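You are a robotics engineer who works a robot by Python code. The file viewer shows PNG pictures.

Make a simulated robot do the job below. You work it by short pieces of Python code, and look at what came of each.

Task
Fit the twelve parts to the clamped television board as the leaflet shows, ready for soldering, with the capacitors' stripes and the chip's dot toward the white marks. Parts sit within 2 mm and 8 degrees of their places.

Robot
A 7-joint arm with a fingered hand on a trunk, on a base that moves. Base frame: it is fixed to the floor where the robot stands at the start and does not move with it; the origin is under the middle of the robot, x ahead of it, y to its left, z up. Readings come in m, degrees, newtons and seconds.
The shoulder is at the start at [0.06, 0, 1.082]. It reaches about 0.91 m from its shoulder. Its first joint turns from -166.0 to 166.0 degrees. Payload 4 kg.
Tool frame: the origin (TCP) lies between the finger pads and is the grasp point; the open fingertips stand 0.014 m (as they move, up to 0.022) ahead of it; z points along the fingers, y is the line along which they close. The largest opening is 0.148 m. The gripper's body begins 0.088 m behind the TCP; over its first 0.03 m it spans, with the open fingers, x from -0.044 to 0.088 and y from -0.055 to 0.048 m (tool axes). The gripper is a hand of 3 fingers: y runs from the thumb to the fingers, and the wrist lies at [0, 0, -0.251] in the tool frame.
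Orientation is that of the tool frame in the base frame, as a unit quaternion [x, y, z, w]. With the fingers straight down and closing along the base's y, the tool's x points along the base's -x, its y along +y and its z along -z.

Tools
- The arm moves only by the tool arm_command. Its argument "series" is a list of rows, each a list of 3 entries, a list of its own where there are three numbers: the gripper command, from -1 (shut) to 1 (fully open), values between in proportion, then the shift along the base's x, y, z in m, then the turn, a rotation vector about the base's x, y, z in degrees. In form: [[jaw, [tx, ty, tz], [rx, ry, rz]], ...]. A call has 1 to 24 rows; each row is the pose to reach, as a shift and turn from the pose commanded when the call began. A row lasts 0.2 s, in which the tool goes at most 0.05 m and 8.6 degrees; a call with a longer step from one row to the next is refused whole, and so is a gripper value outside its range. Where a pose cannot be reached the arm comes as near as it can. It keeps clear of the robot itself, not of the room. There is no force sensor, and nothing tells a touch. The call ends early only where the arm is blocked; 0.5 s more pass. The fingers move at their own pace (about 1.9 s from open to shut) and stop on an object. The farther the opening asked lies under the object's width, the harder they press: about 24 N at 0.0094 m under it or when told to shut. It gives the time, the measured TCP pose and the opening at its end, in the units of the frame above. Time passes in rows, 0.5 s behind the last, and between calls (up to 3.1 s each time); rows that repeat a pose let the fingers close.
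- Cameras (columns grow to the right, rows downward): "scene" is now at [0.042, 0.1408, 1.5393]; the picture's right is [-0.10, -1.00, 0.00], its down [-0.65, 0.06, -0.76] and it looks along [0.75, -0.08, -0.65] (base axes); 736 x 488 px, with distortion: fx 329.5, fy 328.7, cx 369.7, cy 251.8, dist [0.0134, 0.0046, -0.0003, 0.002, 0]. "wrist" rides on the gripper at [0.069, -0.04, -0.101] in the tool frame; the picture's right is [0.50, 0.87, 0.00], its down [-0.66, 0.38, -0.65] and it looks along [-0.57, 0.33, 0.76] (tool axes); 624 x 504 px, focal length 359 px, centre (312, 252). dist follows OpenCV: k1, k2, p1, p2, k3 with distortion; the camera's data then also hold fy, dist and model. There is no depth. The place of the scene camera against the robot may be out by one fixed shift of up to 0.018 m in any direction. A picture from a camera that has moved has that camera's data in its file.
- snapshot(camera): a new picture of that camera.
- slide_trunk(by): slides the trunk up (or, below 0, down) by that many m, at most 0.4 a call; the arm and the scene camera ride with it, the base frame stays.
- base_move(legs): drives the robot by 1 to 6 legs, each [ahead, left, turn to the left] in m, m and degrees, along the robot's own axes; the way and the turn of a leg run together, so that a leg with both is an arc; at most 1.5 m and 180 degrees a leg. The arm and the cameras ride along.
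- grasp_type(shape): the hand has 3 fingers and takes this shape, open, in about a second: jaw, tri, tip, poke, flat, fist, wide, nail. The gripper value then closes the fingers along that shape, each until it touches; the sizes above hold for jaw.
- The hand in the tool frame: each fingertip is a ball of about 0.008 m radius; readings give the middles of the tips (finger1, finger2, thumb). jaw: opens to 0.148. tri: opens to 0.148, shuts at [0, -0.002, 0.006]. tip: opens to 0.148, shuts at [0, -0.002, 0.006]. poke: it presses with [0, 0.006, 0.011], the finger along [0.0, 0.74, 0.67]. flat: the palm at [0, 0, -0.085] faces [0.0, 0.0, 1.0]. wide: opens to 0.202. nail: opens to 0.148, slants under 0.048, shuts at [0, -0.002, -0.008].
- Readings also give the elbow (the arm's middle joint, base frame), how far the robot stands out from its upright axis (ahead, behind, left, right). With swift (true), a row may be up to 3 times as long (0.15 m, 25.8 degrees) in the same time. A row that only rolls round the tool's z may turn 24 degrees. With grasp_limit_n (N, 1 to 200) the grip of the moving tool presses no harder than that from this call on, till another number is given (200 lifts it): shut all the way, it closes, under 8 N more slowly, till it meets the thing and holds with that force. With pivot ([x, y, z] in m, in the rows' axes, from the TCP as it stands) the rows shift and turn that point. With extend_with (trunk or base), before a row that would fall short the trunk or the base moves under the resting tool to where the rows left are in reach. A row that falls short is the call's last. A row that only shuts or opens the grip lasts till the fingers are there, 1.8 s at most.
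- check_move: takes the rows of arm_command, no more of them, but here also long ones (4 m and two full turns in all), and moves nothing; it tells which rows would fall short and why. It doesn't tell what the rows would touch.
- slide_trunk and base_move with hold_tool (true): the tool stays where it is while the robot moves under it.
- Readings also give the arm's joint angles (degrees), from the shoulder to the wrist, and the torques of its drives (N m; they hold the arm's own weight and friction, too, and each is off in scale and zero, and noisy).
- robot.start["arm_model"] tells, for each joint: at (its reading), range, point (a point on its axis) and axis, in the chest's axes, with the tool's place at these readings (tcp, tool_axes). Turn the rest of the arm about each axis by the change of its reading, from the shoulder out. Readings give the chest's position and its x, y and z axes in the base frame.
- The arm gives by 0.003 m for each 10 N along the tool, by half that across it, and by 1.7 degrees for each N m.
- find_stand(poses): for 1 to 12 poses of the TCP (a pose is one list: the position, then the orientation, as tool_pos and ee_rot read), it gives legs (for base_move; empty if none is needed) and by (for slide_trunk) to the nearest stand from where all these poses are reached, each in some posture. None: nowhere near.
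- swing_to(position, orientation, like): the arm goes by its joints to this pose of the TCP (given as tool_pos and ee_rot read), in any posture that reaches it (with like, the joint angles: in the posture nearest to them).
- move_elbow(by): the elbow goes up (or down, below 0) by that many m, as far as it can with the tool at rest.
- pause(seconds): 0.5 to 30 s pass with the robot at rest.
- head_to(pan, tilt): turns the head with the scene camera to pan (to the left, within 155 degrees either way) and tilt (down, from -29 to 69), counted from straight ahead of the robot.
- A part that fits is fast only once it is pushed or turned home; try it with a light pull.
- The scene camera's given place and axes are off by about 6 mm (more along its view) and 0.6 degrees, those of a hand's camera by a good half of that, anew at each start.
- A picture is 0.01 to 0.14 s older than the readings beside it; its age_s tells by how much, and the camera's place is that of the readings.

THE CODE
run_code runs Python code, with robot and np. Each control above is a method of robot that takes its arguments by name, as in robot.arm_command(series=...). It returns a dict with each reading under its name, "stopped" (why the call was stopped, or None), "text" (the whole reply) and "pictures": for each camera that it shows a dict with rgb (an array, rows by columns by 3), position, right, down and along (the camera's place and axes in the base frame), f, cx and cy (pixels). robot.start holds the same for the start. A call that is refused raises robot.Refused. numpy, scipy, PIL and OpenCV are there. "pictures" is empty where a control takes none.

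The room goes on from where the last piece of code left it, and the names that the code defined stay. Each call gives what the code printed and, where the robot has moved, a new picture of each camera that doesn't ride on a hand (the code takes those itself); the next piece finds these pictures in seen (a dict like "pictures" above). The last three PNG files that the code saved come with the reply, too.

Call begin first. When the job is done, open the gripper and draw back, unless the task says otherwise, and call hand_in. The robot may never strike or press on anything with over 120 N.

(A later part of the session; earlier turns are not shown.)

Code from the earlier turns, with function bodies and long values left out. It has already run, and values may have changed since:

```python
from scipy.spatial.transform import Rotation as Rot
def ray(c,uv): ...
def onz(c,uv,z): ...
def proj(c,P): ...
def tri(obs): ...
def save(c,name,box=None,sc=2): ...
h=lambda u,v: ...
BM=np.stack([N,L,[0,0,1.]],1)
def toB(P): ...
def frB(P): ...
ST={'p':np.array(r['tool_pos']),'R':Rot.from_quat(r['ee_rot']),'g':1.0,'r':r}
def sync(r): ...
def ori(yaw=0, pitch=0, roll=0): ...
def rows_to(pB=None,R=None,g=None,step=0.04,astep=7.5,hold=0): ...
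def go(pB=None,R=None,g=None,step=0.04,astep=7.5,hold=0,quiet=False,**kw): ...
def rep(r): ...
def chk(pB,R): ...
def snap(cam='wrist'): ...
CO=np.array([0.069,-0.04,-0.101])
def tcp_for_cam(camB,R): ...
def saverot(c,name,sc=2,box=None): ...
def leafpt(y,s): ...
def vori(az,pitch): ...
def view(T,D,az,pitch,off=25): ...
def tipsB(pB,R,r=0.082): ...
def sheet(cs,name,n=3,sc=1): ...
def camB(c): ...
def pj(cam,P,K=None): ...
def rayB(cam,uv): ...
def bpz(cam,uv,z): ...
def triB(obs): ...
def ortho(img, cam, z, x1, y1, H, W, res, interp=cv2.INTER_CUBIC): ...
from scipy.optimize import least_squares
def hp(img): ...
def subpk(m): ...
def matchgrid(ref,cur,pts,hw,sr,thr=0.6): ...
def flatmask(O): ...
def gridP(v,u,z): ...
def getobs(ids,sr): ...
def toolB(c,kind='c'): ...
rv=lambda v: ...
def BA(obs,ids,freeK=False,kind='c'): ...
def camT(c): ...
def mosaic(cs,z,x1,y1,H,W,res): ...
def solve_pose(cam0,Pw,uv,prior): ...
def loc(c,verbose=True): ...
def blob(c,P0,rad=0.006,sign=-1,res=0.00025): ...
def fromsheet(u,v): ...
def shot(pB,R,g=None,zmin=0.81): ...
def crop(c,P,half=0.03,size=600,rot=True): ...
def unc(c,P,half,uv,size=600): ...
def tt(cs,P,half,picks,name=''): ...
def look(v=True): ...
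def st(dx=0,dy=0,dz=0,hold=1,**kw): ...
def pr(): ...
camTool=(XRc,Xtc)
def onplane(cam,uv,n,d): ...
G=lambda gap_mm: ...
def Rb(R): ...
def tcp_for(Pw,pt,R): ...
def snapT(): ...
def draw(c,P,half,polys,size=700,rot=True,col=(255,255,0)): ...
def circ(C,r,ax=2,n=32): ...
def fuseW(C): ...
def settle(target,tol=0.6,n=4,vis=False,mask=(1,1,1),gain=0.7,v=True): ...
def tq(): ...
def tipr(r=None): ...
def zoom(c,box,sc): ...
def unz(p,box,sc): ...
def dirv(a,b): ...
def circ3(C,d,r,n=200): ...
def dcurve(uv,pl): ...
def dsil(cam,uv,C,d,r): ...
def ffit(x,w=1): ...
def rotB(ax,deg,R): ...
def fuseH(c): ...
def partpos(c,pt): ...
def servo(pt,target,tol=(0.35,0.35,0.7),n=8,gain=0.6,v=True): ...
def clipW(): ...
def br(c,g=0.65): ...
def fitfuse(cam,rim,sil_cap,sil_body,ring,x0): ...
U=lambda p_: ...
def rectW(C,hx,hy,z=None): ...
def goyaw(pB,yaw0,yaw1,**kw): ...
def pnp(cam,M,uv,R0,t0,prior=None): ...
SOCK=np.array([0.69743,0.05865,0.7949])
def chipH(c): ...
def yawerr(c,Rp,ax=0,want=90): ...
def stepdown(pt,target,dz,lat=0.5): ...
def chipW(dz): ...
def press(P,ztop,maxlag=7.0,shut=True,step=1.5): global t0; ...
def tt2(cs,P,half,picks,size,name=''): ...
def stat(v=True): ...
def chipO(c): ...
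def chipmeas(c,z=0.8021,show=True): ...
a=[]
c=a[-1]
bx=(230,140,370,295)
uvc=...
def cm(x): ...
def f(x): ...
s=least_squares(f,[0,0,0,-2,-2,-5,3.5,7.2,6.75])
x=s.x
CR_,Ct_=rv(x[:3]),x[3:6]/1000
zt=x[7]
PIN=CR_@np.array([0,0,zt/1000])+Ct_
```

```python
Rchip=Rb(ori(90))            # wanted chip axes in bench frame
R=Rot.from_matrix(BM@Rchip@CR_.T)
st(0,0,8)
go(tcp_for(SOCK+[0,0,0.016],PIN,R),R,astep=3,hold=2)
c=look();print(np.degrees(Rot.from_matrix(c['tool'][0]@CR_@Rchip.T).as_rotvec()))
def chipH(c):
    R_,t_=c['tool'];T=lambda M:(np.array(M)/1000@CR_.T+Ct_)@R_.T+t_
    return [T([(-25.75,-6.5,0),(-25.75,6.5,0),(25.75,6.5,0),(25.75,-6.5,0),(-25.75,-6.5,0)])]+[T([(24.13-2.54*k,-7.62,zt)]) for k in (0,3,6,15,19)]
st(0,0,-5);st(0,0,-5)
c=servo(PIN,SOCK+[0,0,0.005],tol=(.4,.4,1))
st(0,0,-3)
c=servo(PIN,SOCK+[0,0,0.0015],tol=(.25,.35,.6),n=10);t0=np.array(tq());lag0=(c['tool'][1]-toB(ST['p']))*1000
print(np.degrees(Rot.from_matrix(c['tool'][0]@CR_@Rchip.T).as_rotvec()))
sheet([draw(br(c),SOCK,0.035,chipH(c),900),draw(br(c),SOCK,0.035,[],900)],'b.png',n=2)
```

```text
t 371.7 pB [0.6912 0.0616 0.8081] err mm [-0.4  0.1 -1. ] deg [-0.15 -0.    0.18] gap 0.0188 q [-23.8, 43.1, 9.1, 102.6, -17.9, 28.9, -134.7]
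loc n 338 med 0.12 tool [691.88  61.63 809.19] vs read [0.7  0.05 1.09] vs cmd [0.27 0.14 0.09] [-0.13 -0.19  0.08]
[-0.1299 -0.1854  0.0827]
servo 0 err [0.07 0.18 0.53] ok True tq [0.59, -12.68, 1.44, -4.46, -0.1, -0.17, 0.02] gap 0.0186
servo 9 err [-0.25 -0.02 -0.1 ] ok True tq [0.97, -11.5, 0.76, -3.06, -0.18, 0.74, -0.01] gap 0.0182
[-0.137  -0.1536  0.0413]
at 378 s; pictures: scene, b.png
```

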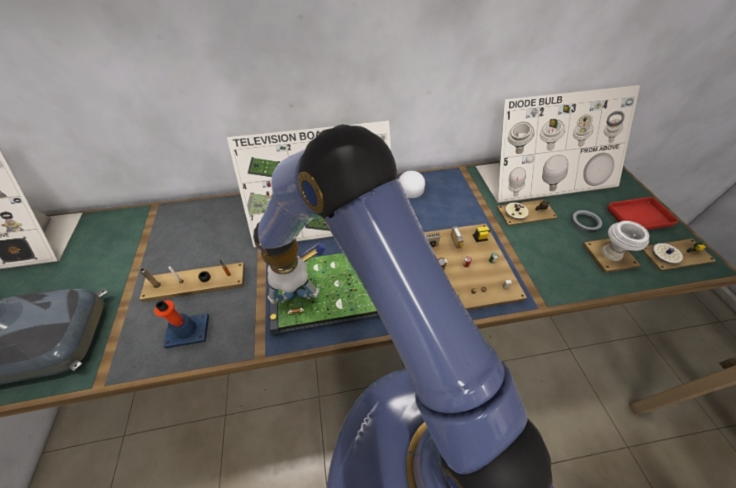

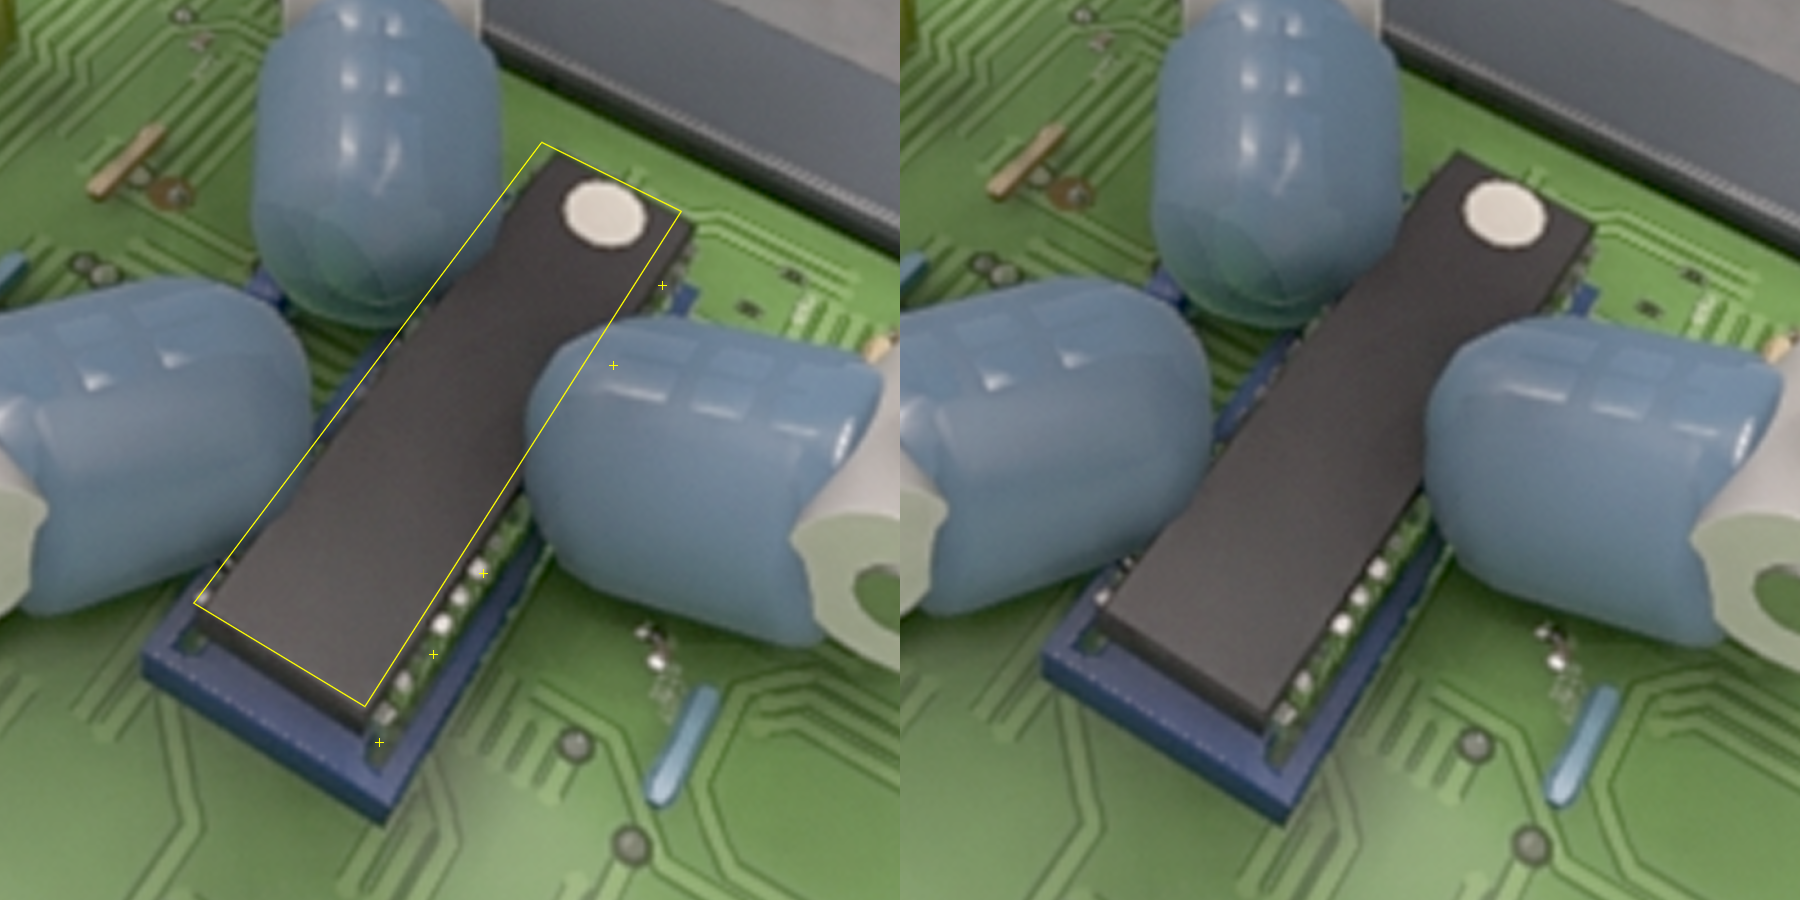

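```python
print(ST['r']['fingertips'])
bx=(220,135,370,295)
save(zoom(br(c,.6),bx,10),'b.png',sc=1)
```

```text
[[0.0153, 0.0098, -0.0109], [-0.0093, 0.0078, -0.0088], [0.0005, -0.0187, -0.0081]]
at 378 s; pictures: b.png
```

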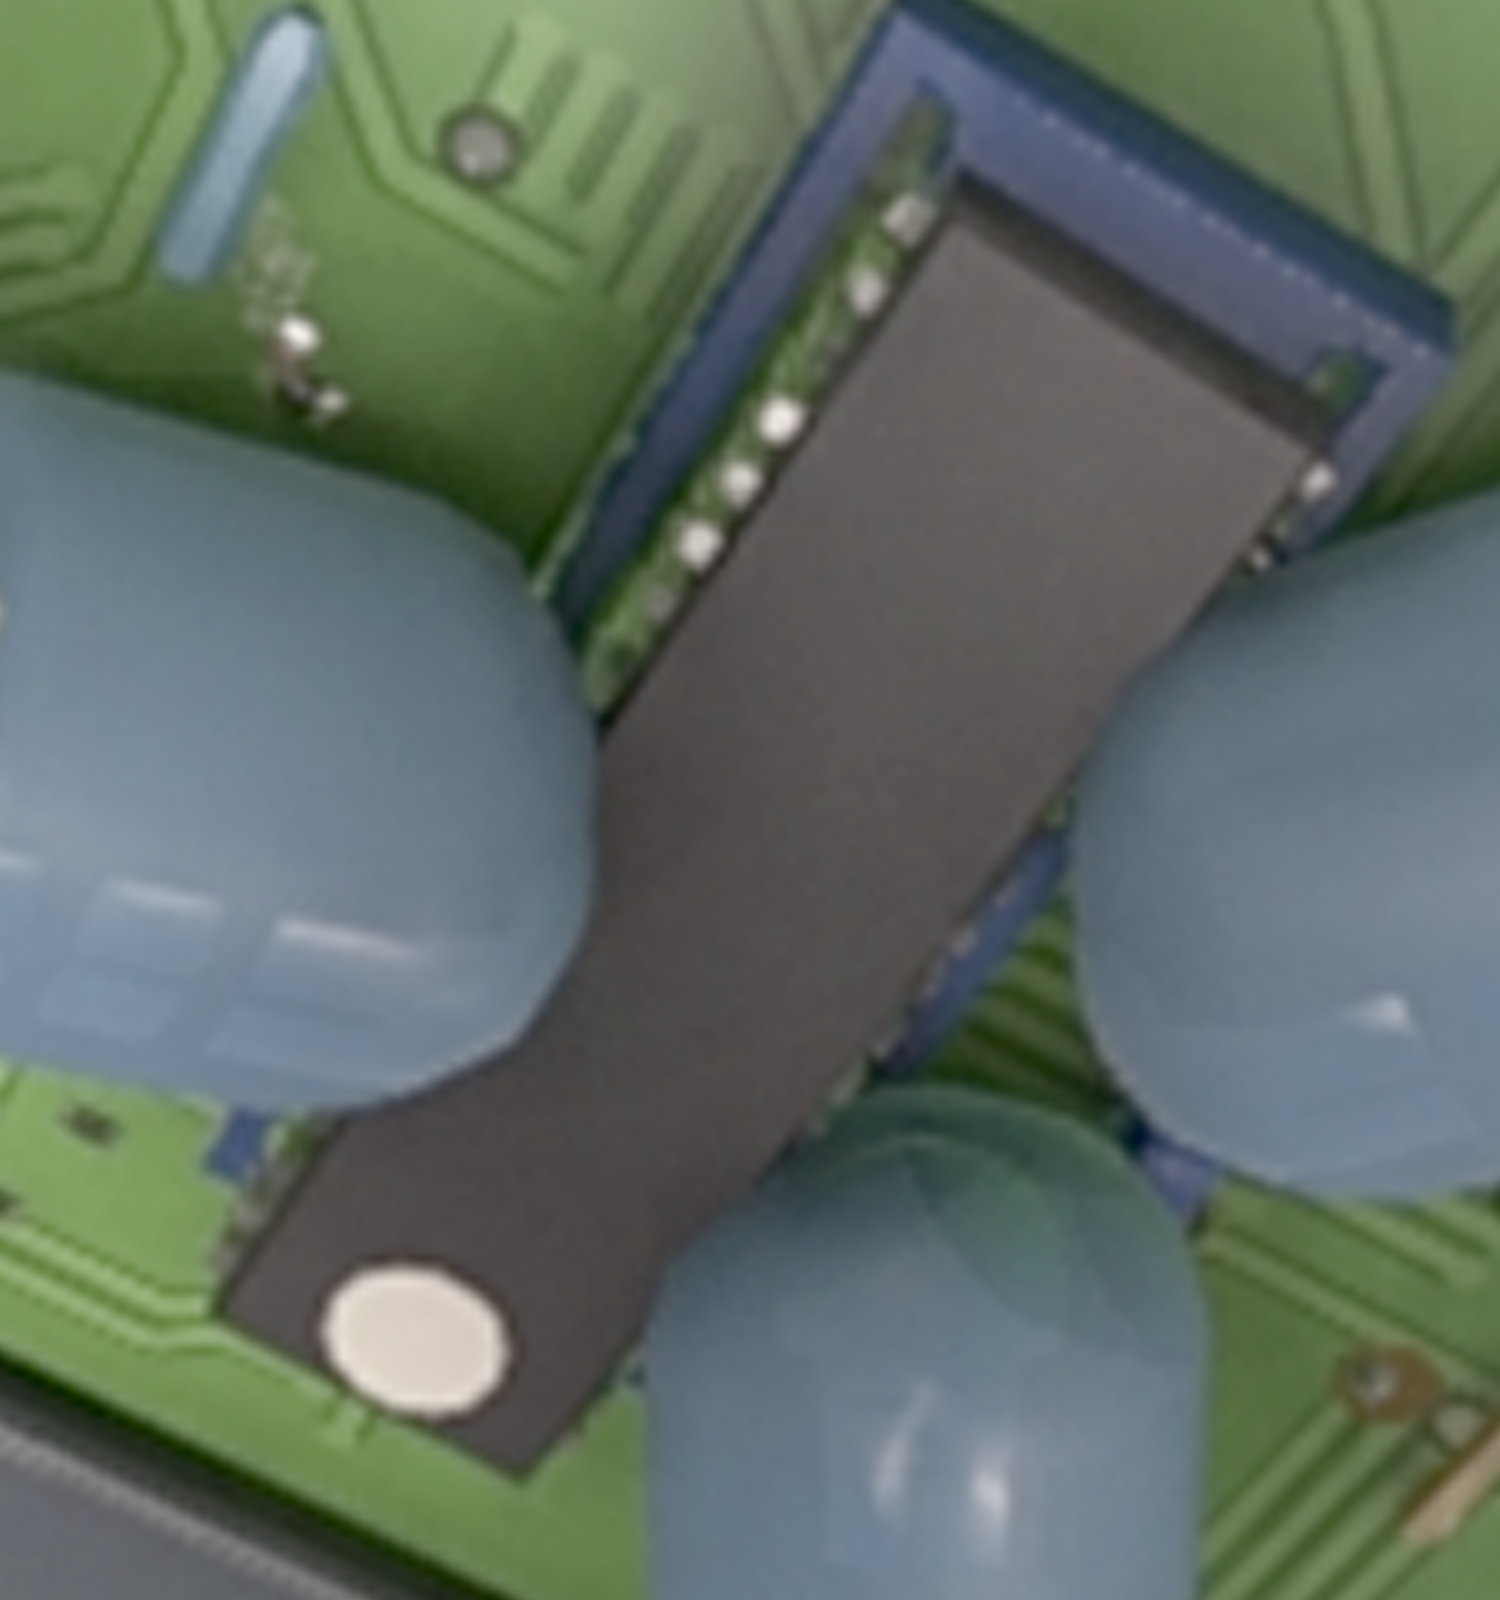

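```python
def fitchip(c,picks,bx,sc=10):
    names=dict(ft=(-25.75,-6.5,0),fp=(-25.75,6.5,0),nt=(25.75,-6.5,0),ntb=(25.75,-6.6,3.3),np=(25.75,6.5,0),npb=(25.75,6.6,3.3),dot=(-21.5,0,-.5))
    names.update({f'p{k}':(24.13-2.54*k,-7.62,7.3) for k in range(20)})
    R_,t_=pnp(camTool,[names[k] for k in picks],unz(list(picks.values()),bx,sc),CR_,Ct_)
    Rw=c['tool'][0]@R_;tw=c['tool'][0]@t_+c['tool'][1]
    print('world rot',np.degrees(Rot.from_matrix(Rw@Rchip.T).as_rotvec()).round(1),'top',((tw-SOCK)*1000).round(2))
    for q in [(24.1,-7.62),(-24.1,-7.62),(24.1,7.62),(-24.1,7.62)]: print('  pin',((tw+Rw@np.r_[q,7.3]/1000-SOCK)*1000).round(2))
    return R_,t_
R2,t2=fitchip(c,dict(ft=(222,1320),fp=(522,1482),nt=(950,217),ntb=(963,170),np=(1315,452),npb=(1330,405),dot=(416,1340)),bx)
```

```text
pos [ 1.73 -7.18 -6.28] rot [-1.3 -1.5  1.5] res 0.45 sd [0.7 0.4 0.2] [0.24 0.14 0.42]
world rot [ 1.6  1.2 -1.2] top [0.3  0.94 6.65]
  pin [  7.24 -23.1   -1.46]
  pin [ 8.29 25.07 -0.15]
  pin [ -7.99 -22.78  -1.14]
  pin [-6.95 25.39  0.17]
at 378 s; pictures: none, as the robot has not moved
```

```python
def turn(ax,deg,pt,d=(0,0,0),hold=2):
    Pw=toB(ST['p'])+Rb(ST['R'])@pt;Rn=rotB(ax,deg,ST['R'])
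    return go(tcp_for(Pw+np.array(d)/1000,pt,Rn),Rn,hold=hold,quiet=True)
turn('z',1.1,t2,(0,-0.9,0.3));c1=stat();print(ST['r']['fingertips'],ST['r']['finger_gap'])
st(0,0,-1.3);c=stat();print(ST['r']['fingertips'],ST['r']['finger_gap'])
save(zoom(br(c,.6),bx,10),'b.png',sc=1)
```

```text
tool-SOCK [-5.05  0.65 -0.05] tipz 779.85 lag [ 1.  -1.1  0.1] dq [-0.8 -0.1  0.5  0.1  0.1 -0.3]
[[0.0149, 0.0083, -0.011], [-0.0093, 0.0078, -0.0088], [0.0005, -0.0187, -0.0081]] 0.0183
tool-SOCK [-5.25  0.76 -0.02] tipz 779.88 lag [ 0.8 -1.   1.4] dq [-0.9  0.6  1.3  0.6  0.4 -0.2]
[[0.0149, 0.0083, -0.011], [-0.0093, 0.0078, -0.0088], [0.0005, -0.0187, -0.0081]] 0.0183
at 380 s; pictures: scene, b.png
```

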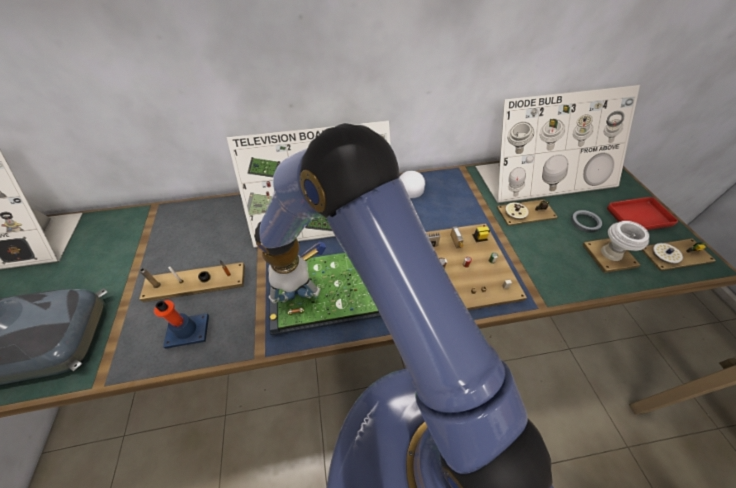

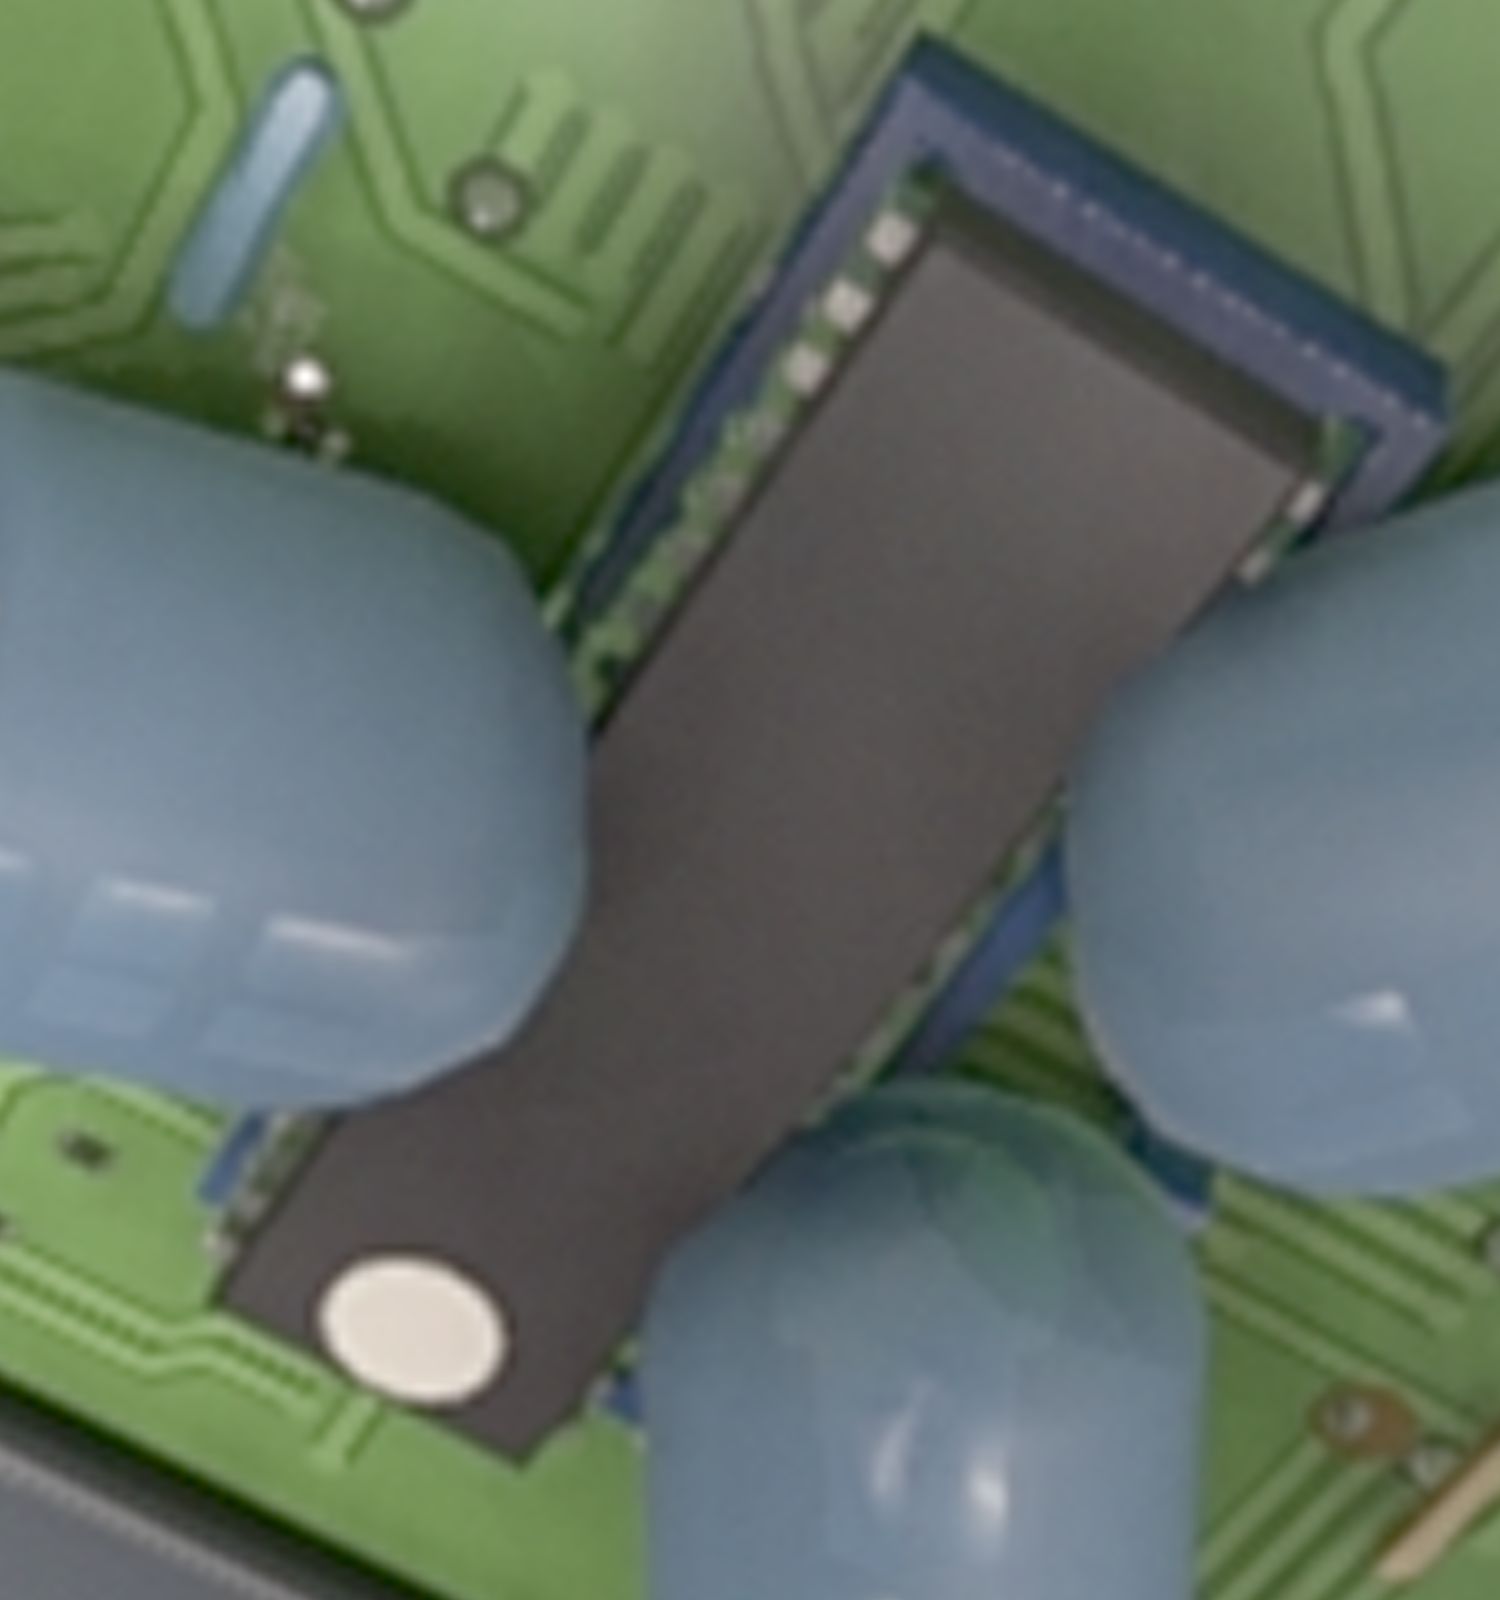

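```python
R2,t2=fitchip(c,dict(ft=(218,1308),fp=(520,1470),nt=(933,243),ntb=(947,192),np=(1303,478),npb=(1320,428),dot=(412,1329)),bx)
```

```text
pos [ 1.46 -7.44 -6.64] rot [-0.9  1.1  1.2] res 0.45 sd [0.6 0.4 0.1] [0.25 0.14 0.42]
world rot [-1.1  0.7 -0.3] top [ 1.34 -0.75  7.46]
  pin [  8.73 -25.03   0.55]
  pin [ 9.   23.16 -0.41]
  pin [ -6.51 -24.94   0.73]
  pin [-6.24 23.25 -0.23]
at 380 s; pictures: none, as the robot has not moved
```

```python
st(-0.3,0.2,0.8);stat()
st(-0.7,0.2,0);c=stat();print(ST['r']['fingertips'],ST['r']['finger_gap'])
save(zoom(br(c,.6),bx,10),'b.png',sc=1)
```

```text
tool-SOCK [-5.26  0.77 -0.02] tipz 779.88 lag [ 1.1 -1.2  0.6] dq [-0.9  0.8  1.3  0.4  0.4 -0.2]
tool-SOCK [-5.61  0.82  0.04] tipz 779.94 lag [ 1.5 -1.4  0.7] dq [-1.5  0.2  2.   0.8  0.5  0.1]
[[0.0149, 0.0083, -0.011], [-0.0087, 0.0071, -0.0084], [-0.0004, -0.0204, -0.0085]] 0.0183
at 381 s; pictures: scene, b.png
```

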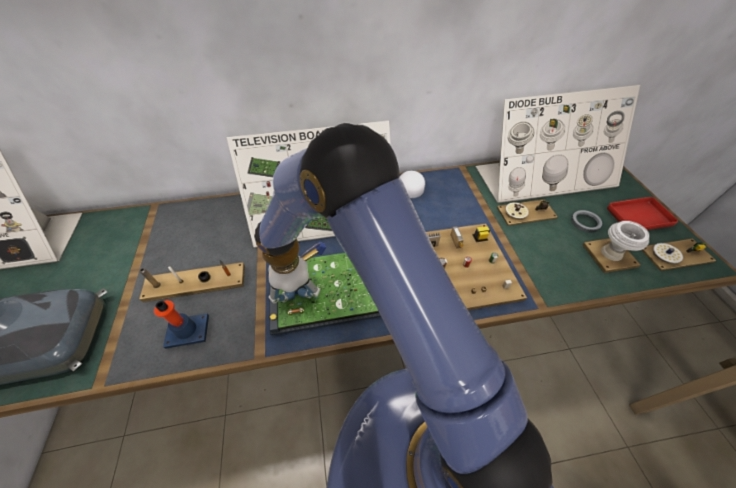

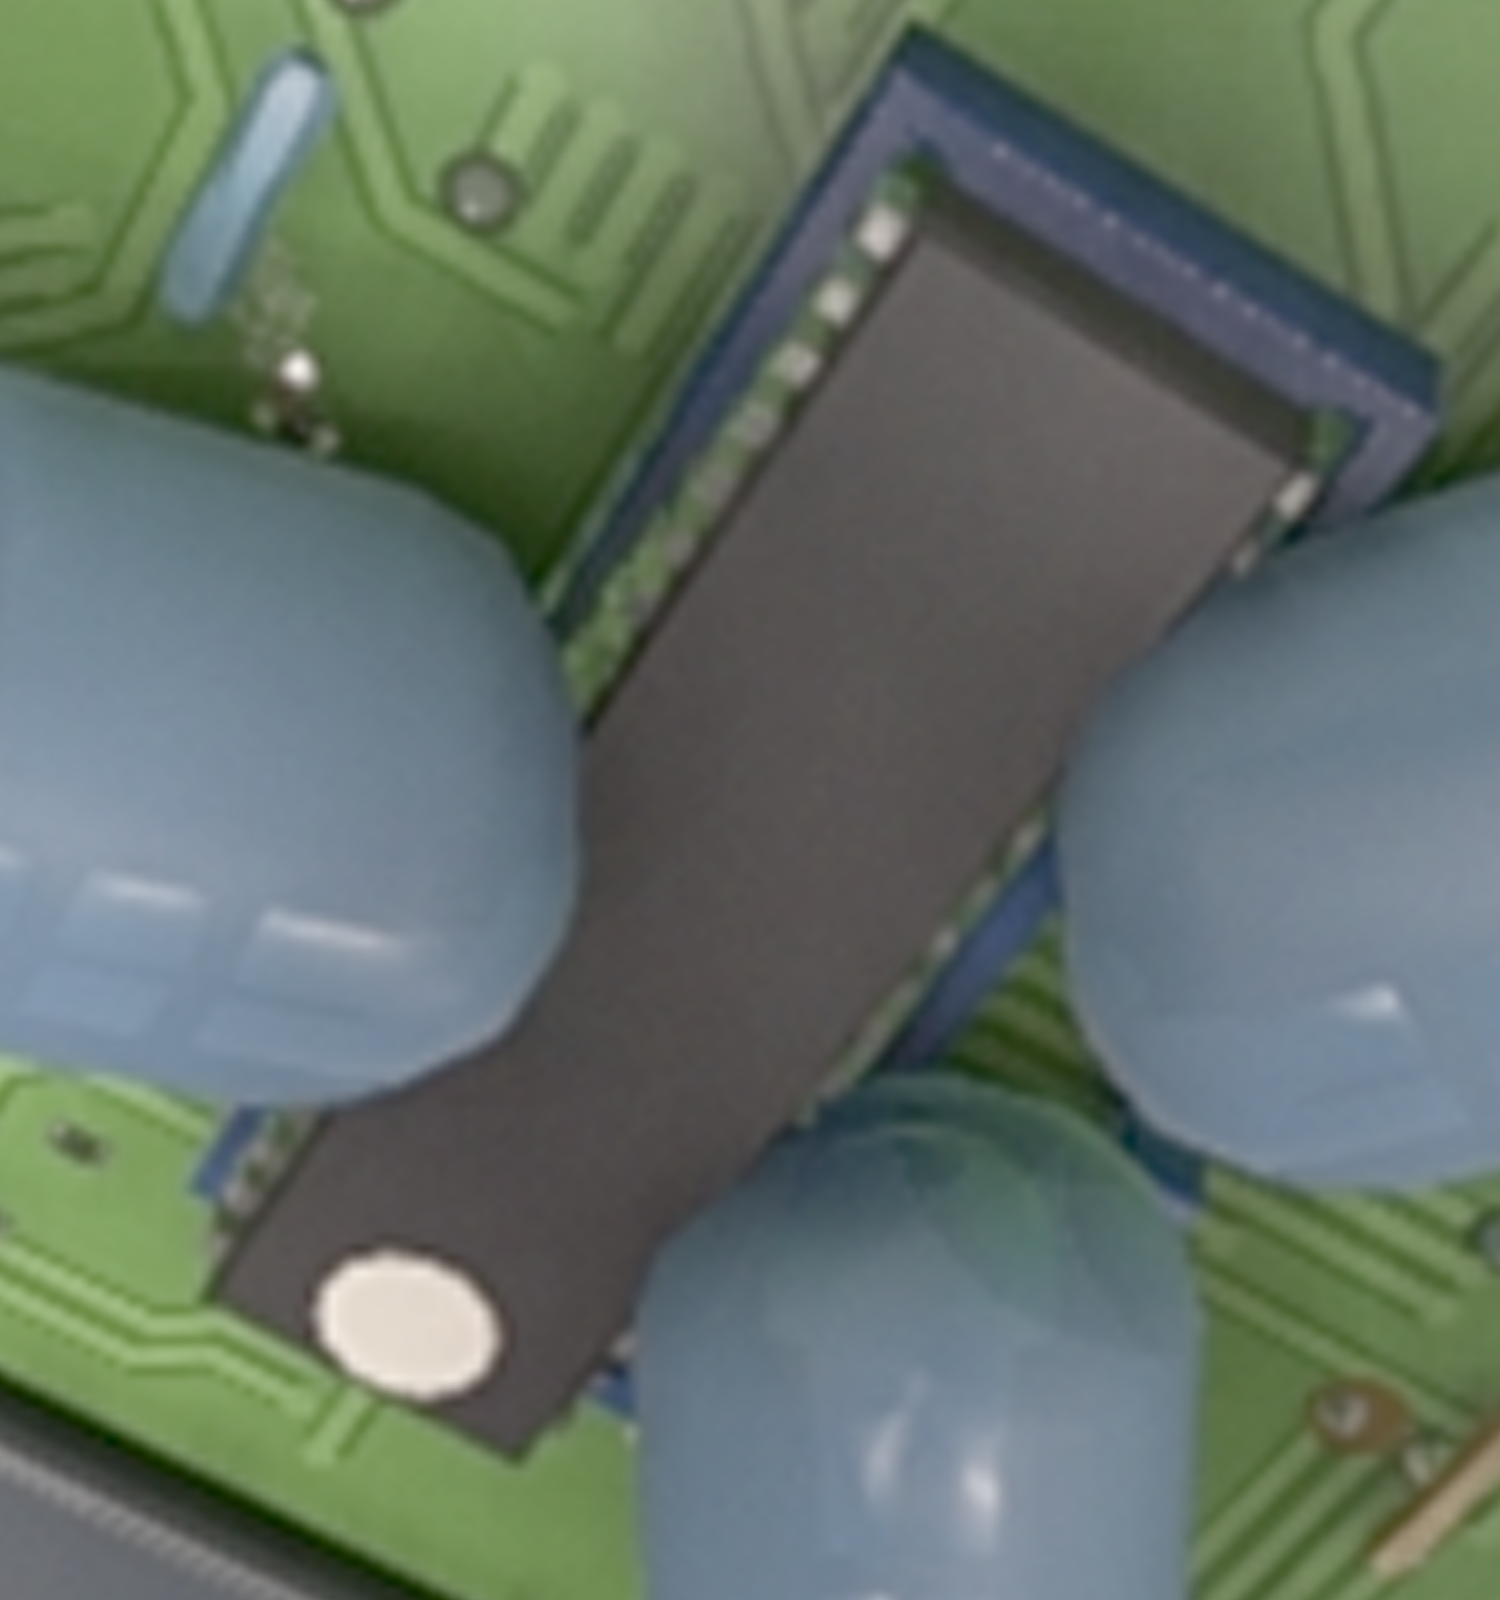

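```python
t0=np.array([0.59,-12.68,1.44,-4.46,-0.1,-0.17,0.02])
def chipO(c,z=7.2): return draw(br(c,.6),SOCK+[0,0,.005],0.03,[rectW(SOCK+[0,0,z/1000],.0065,.02575)],900)
st(0.2,0,1.2);c1=stat();print(ST['r']['fingertips'],ST['r']['finger_gap'])
st(0,0,0.9);c=stat();print(ST['r']['fingertips'],ST['r']['finger_gap'])
sheet([chipO(c1),chipO(c)],'b.png',n=2)
```

```text
tool-SOCK [-5.57  1.3   0.32] tipz 780.22 lag [ 1.3 -0.9 -0.3] dq [-0.9  0.2  1.1  0.9  0.4  0.7]
[[0.0149, 0.0083, -0.011], [-0.0087, 0.0071, -0.0084], [-0.0004, -0.0204, -0.0085]] 0.0184
tool-SOCK [-5.58  1.12  0.54] tipz 780.44 lag [ 1.3 -1.1 -0.9] dq [-0.7  0.5  0.6  1.   0.2  0.7]
[[0.0149, 0.0083, -0.011], [-0.0087, 0.0071, -0.0084], [-0.0004, -0.0204, -0.0085]] 0.0183
at 382 s; pictures: scene, b.png
```

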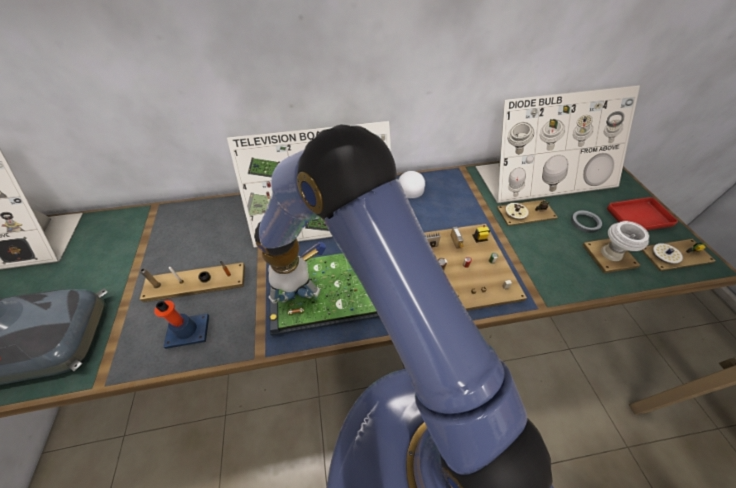

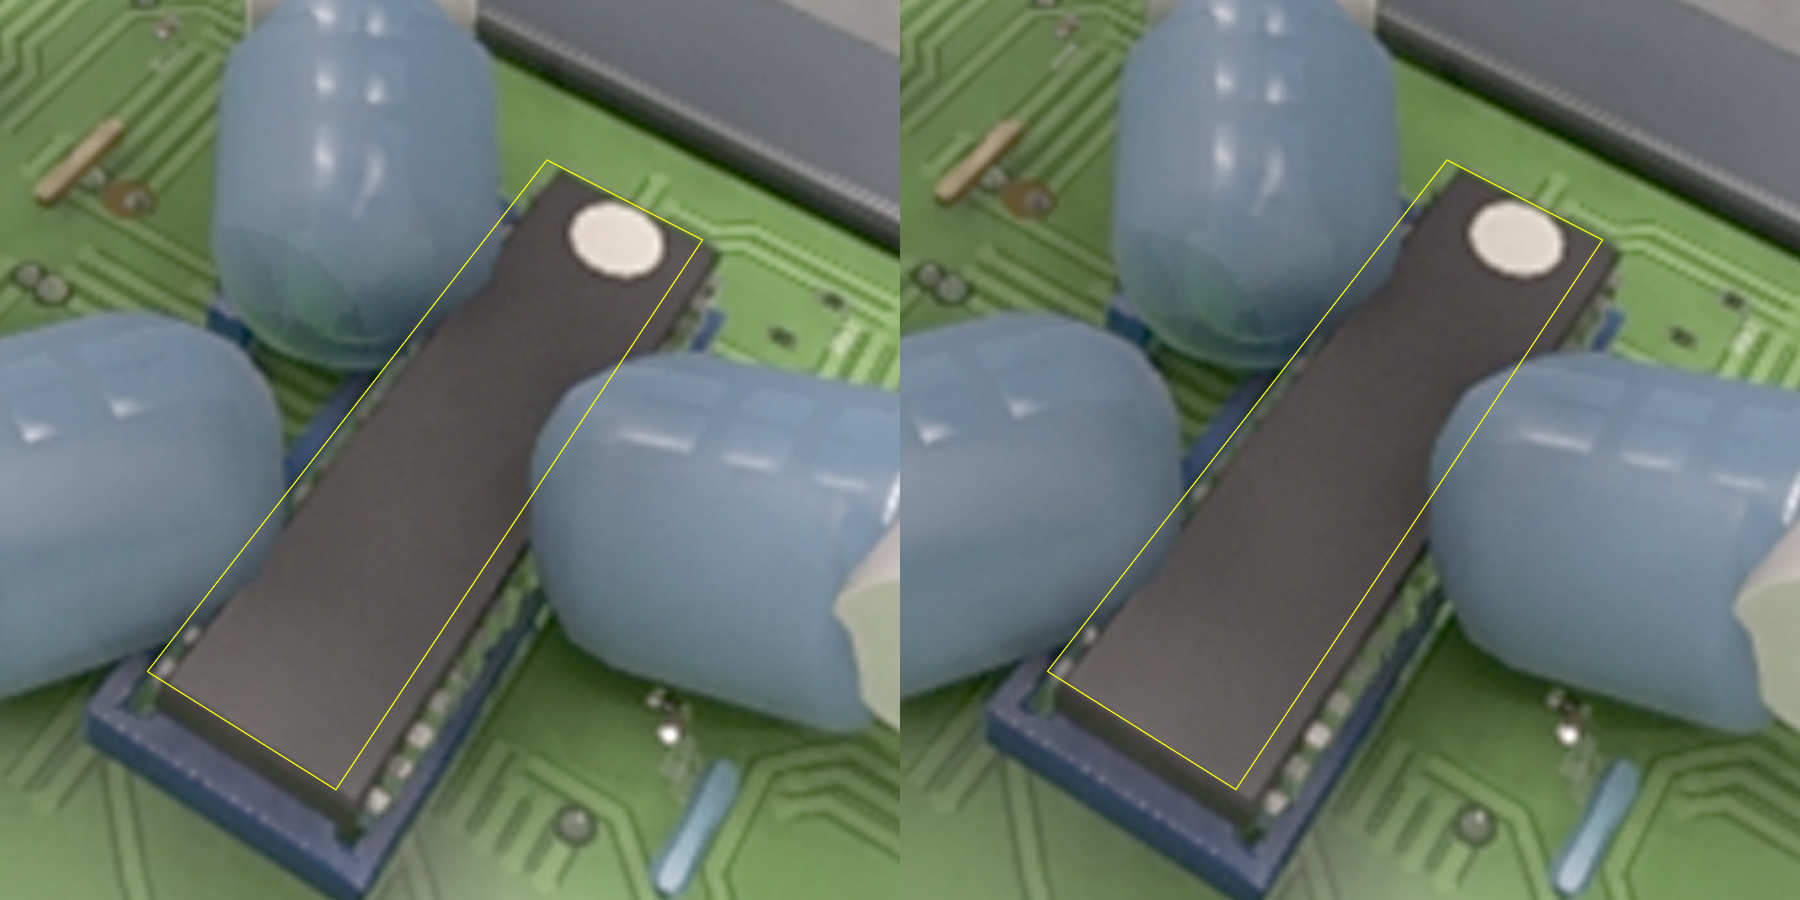

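```python
st(0.8,0.6,0)
go(g=G(26),hold=4,quiet=True);c1=stat()
go(g=G(38),hold=3,quiet=True);c2=stat()
st(0,0,6);st(0,0,10);go(toB(ST['p'])+[0,0,0.04],step=0.015,quiet=True)
a=[]
for T,D,az,pi in [([0.697,0.058,0.797],.165,85,8),([0.697,0.058,0.797],.175,0,-18)]:
    pB,R=view(T,D,az,pi);go(pB,R,hold=2,g=G(47));a.append(look())
sheet([chipO(c) for c in [c1,c2]+a],'b.png',n=2)
```

```text
tool-SOCK [-6.3   2.36  1.26] tipz 781.16 lag [-0.2 -0.4 -0.2] dq [ 0.   0.3 -0.1 -0.1  0.   0.1]
tool-SOCK [-6.29  2.35  1.25] tipz 781.15 lag [-0.2 -0.4 -0.2] dq [-0.   0.2 -0.  -0.1  0.   0. ]
t 389.0 pB [0.6983 0.0603 0.8468] err mm [ 1.2 -0.8  0.3] deg [-0.1  -0.08 -0.25] gap 0.0476 q [-18.9, 40.6, 9.1, 98.6, 1.6, 37.0, -120.2]
loc n 323 med 0.11 tool [698.3   61.1  846.89] vs read [-0.02  0.76  0.09] vs cmd [ 1.16 -0.07  0.43] [-0.04 -0.06 -0.24]
t 391.9 pB [0.7218 0.0574 0.8492] err mm [ 1.5 -0.7 -0.8] deg [-0.34  0.2   0.25] gap 0.0476 q [-30.5, 57.6, -12.0, 65.9, 17.3, 75.2, -44.5]
loc n 660 med 0.1 tool [721.21  57.79 849.82] vs read [-0.63  0.38  0.62] vs cmd [ 0.9  -0.35 -0.17] [-0.28  0.18  0.11]
at 392 s; pictures: scene, b.png
```

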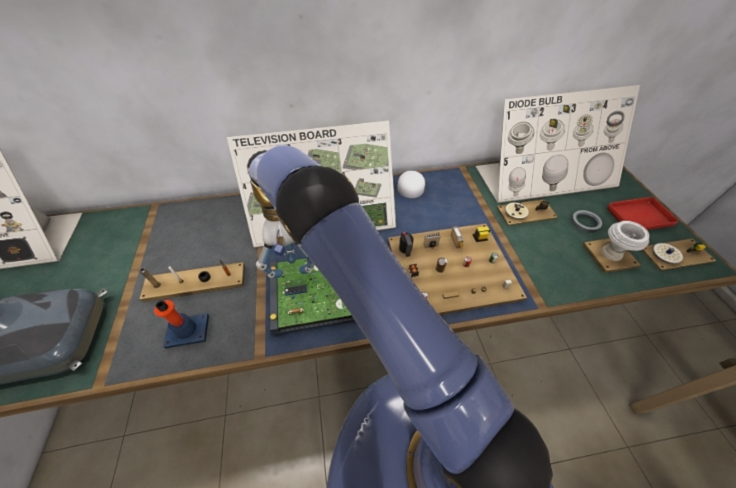

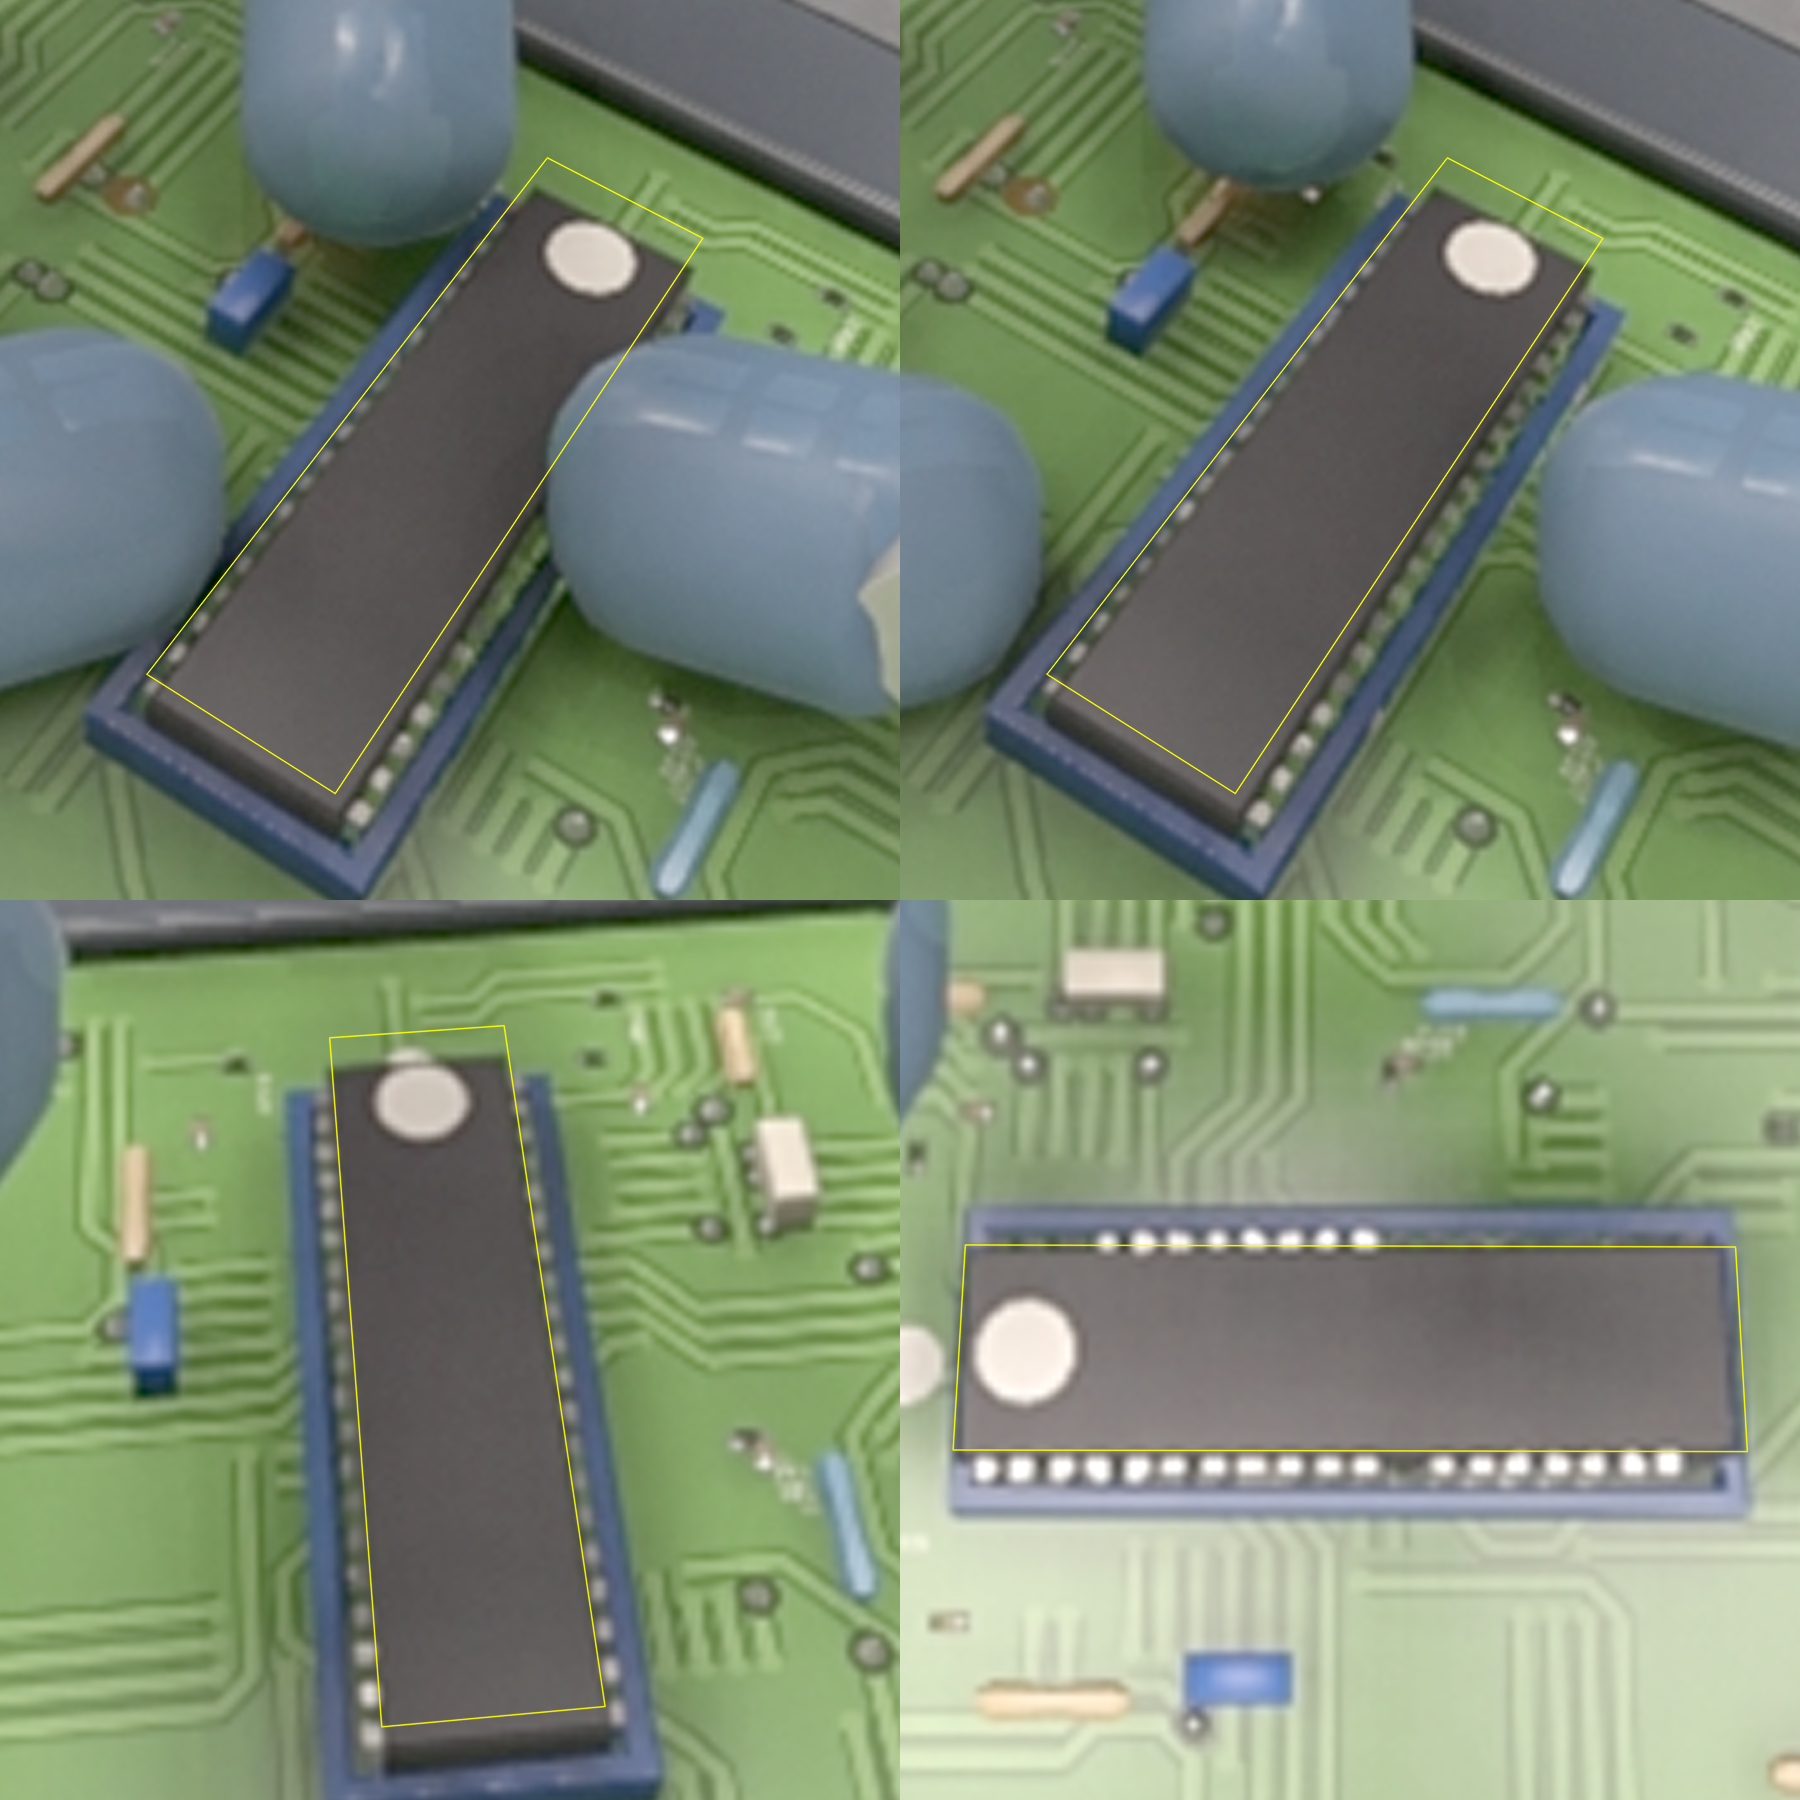

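```python
Pz=SOCK+[0,0,.005]
qd=tt2(a,Pz,.03,[(422,1102),(1026,1351)],900,'dot')
tt2(a,Pz,.03,[(382,1735),(1732,1452)],900,'near R');tt2(a,Pz,.03,[(332,1067),(962,1455)],900,'near L')
go([0.70,0.058,0.87],vori(0,0));r=robot.grasp_type(shape='jaw');ST['g']=1.0
go([SOCK[0],SOCK[1],0.85],vori(45,0),g=-1,hold=8,grasp_limit_n=200);go([SOCK[0],SOCK[1],0.835],vori(90,0),hold=1)
c=press(SOCK,0.800,maxlag=9,shut=False)
```

```text
dot [697.45  80.35 798.86] 0.0
near R [691.01  33.5  799.71] 0.1
near L [690.93  84.23 798.86] 0.3
t 393.1 pB [0.7012 0.0586 0.8698] err mm [ 1.2  0.6 -0.2] deg [0.06 0.1  0.22] gap 0.0482 q [-39.6, 40.9, -15.5, 93.2, 13.8, 47.9, -41.6]
t 397.5 pB [0.6976 0.0579 0.8493] err mm [ 0.2 -0.8 -0.7] deg [-0.22  0.14 -0.04] gap 0.0543 q [-32.5, 42.1, -5.1, 94.1, 4.8, 44.2, -79.5]
t 399.5 pB [0.6973 0.0584 0.8344] err mm [-0.1 -0.3 -0.6] deg [-0.03  0.11 -0.03] gap 0.0 q [-23.9, 43.8, 7.0, 94.2, -7.0, 42.6, -115.9]
servo 1 err [ 0.45 -0.33  0.84] ok True tq [0.49, -12.8, 1.29, -4.98, -0.09, -0.01, 0.04] gap 0.0
tipz 801.54 xy [ 0.5 -0.4] lag 0.2 dq2 -0.1 True
tipz 800.25 xy [ 0.3 -1.2] lag 0.4 dq2 -0.2 True
tipz 799.21 xy [ 0.5 -0.1] lag 0.9 dq2 -0.2 True
tipz 799.16 xy [ 0.4 -0.6] lag 2.3 dq2 2.2 True
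tipz 799.0 xy [ 0.2 -0.6] lag 3.7 dq2 2.8 True
tipz 798.87 xy [ 0.1 -0.6] lag 5.0 dq2 4.2 True
tipz 798.82 xy [ 0.1 -0.5] lag 6.5 dq2 5.6 True
tipz 798.78 xy [ 0.1 -0.6] lag 7.9 dq2 6.0 True
tipz 798.73 xy [ 0.1 -0.6] lag 9.4 dq2 6.9 True
at 408 s; pictures: scene
```

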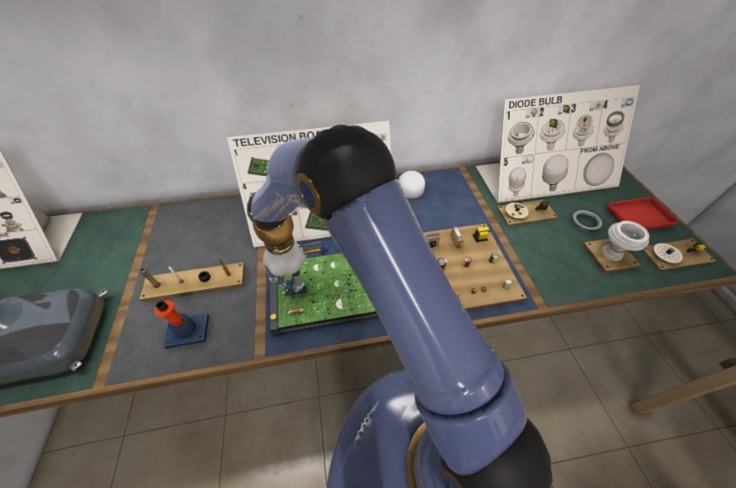

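```python
go([0.69,0.058,0.87],vori(45,0),g=G(70),hold=2)
go([0.67,0.058,0.87],vori(0,20))
pB,R=view([0.697,0.058,0.797],.18,0,42);print(tipsB(pB,R,.043),pB,toB(R.apply(CO))+pB)
print(chk(pB,R))
```

```text
t 409.6 pB [0.6911 0.0592 0.8694] err mm [ 1.1  1.2 -0.6] deg [-0.03 -0.23  0.07] gap 0.0693 q [-32.7, 38.8, -4.6, 95.7, 4.0, 45.4, -78.5]
t 411.5 pB [0.6711 0.0577 0.8691] err mm [ 1.1 -0.3 -0.9] deg [0.36 0.1  0.02] gap 0.0693 q [-58.6, 32.6, -26.8, 116.8, 7.8, 17.4, -29.3]
[[0.6462 0.0954 0.8268]
 [0.6941 0.0581 0.87  ]
 [0.6462 0.0209 0.8268]] [0.6582 0.0581 0.8456] [0.5313 0.058  0.8673]
every row is in reach
fingertips at the last pose, as now bent (base frame): [[0.529, 0.385, 0.827], [0.588, 0.373, 0.869], [0.563, 0.319, 0.827]]
at 411 s; pictures: scene
```

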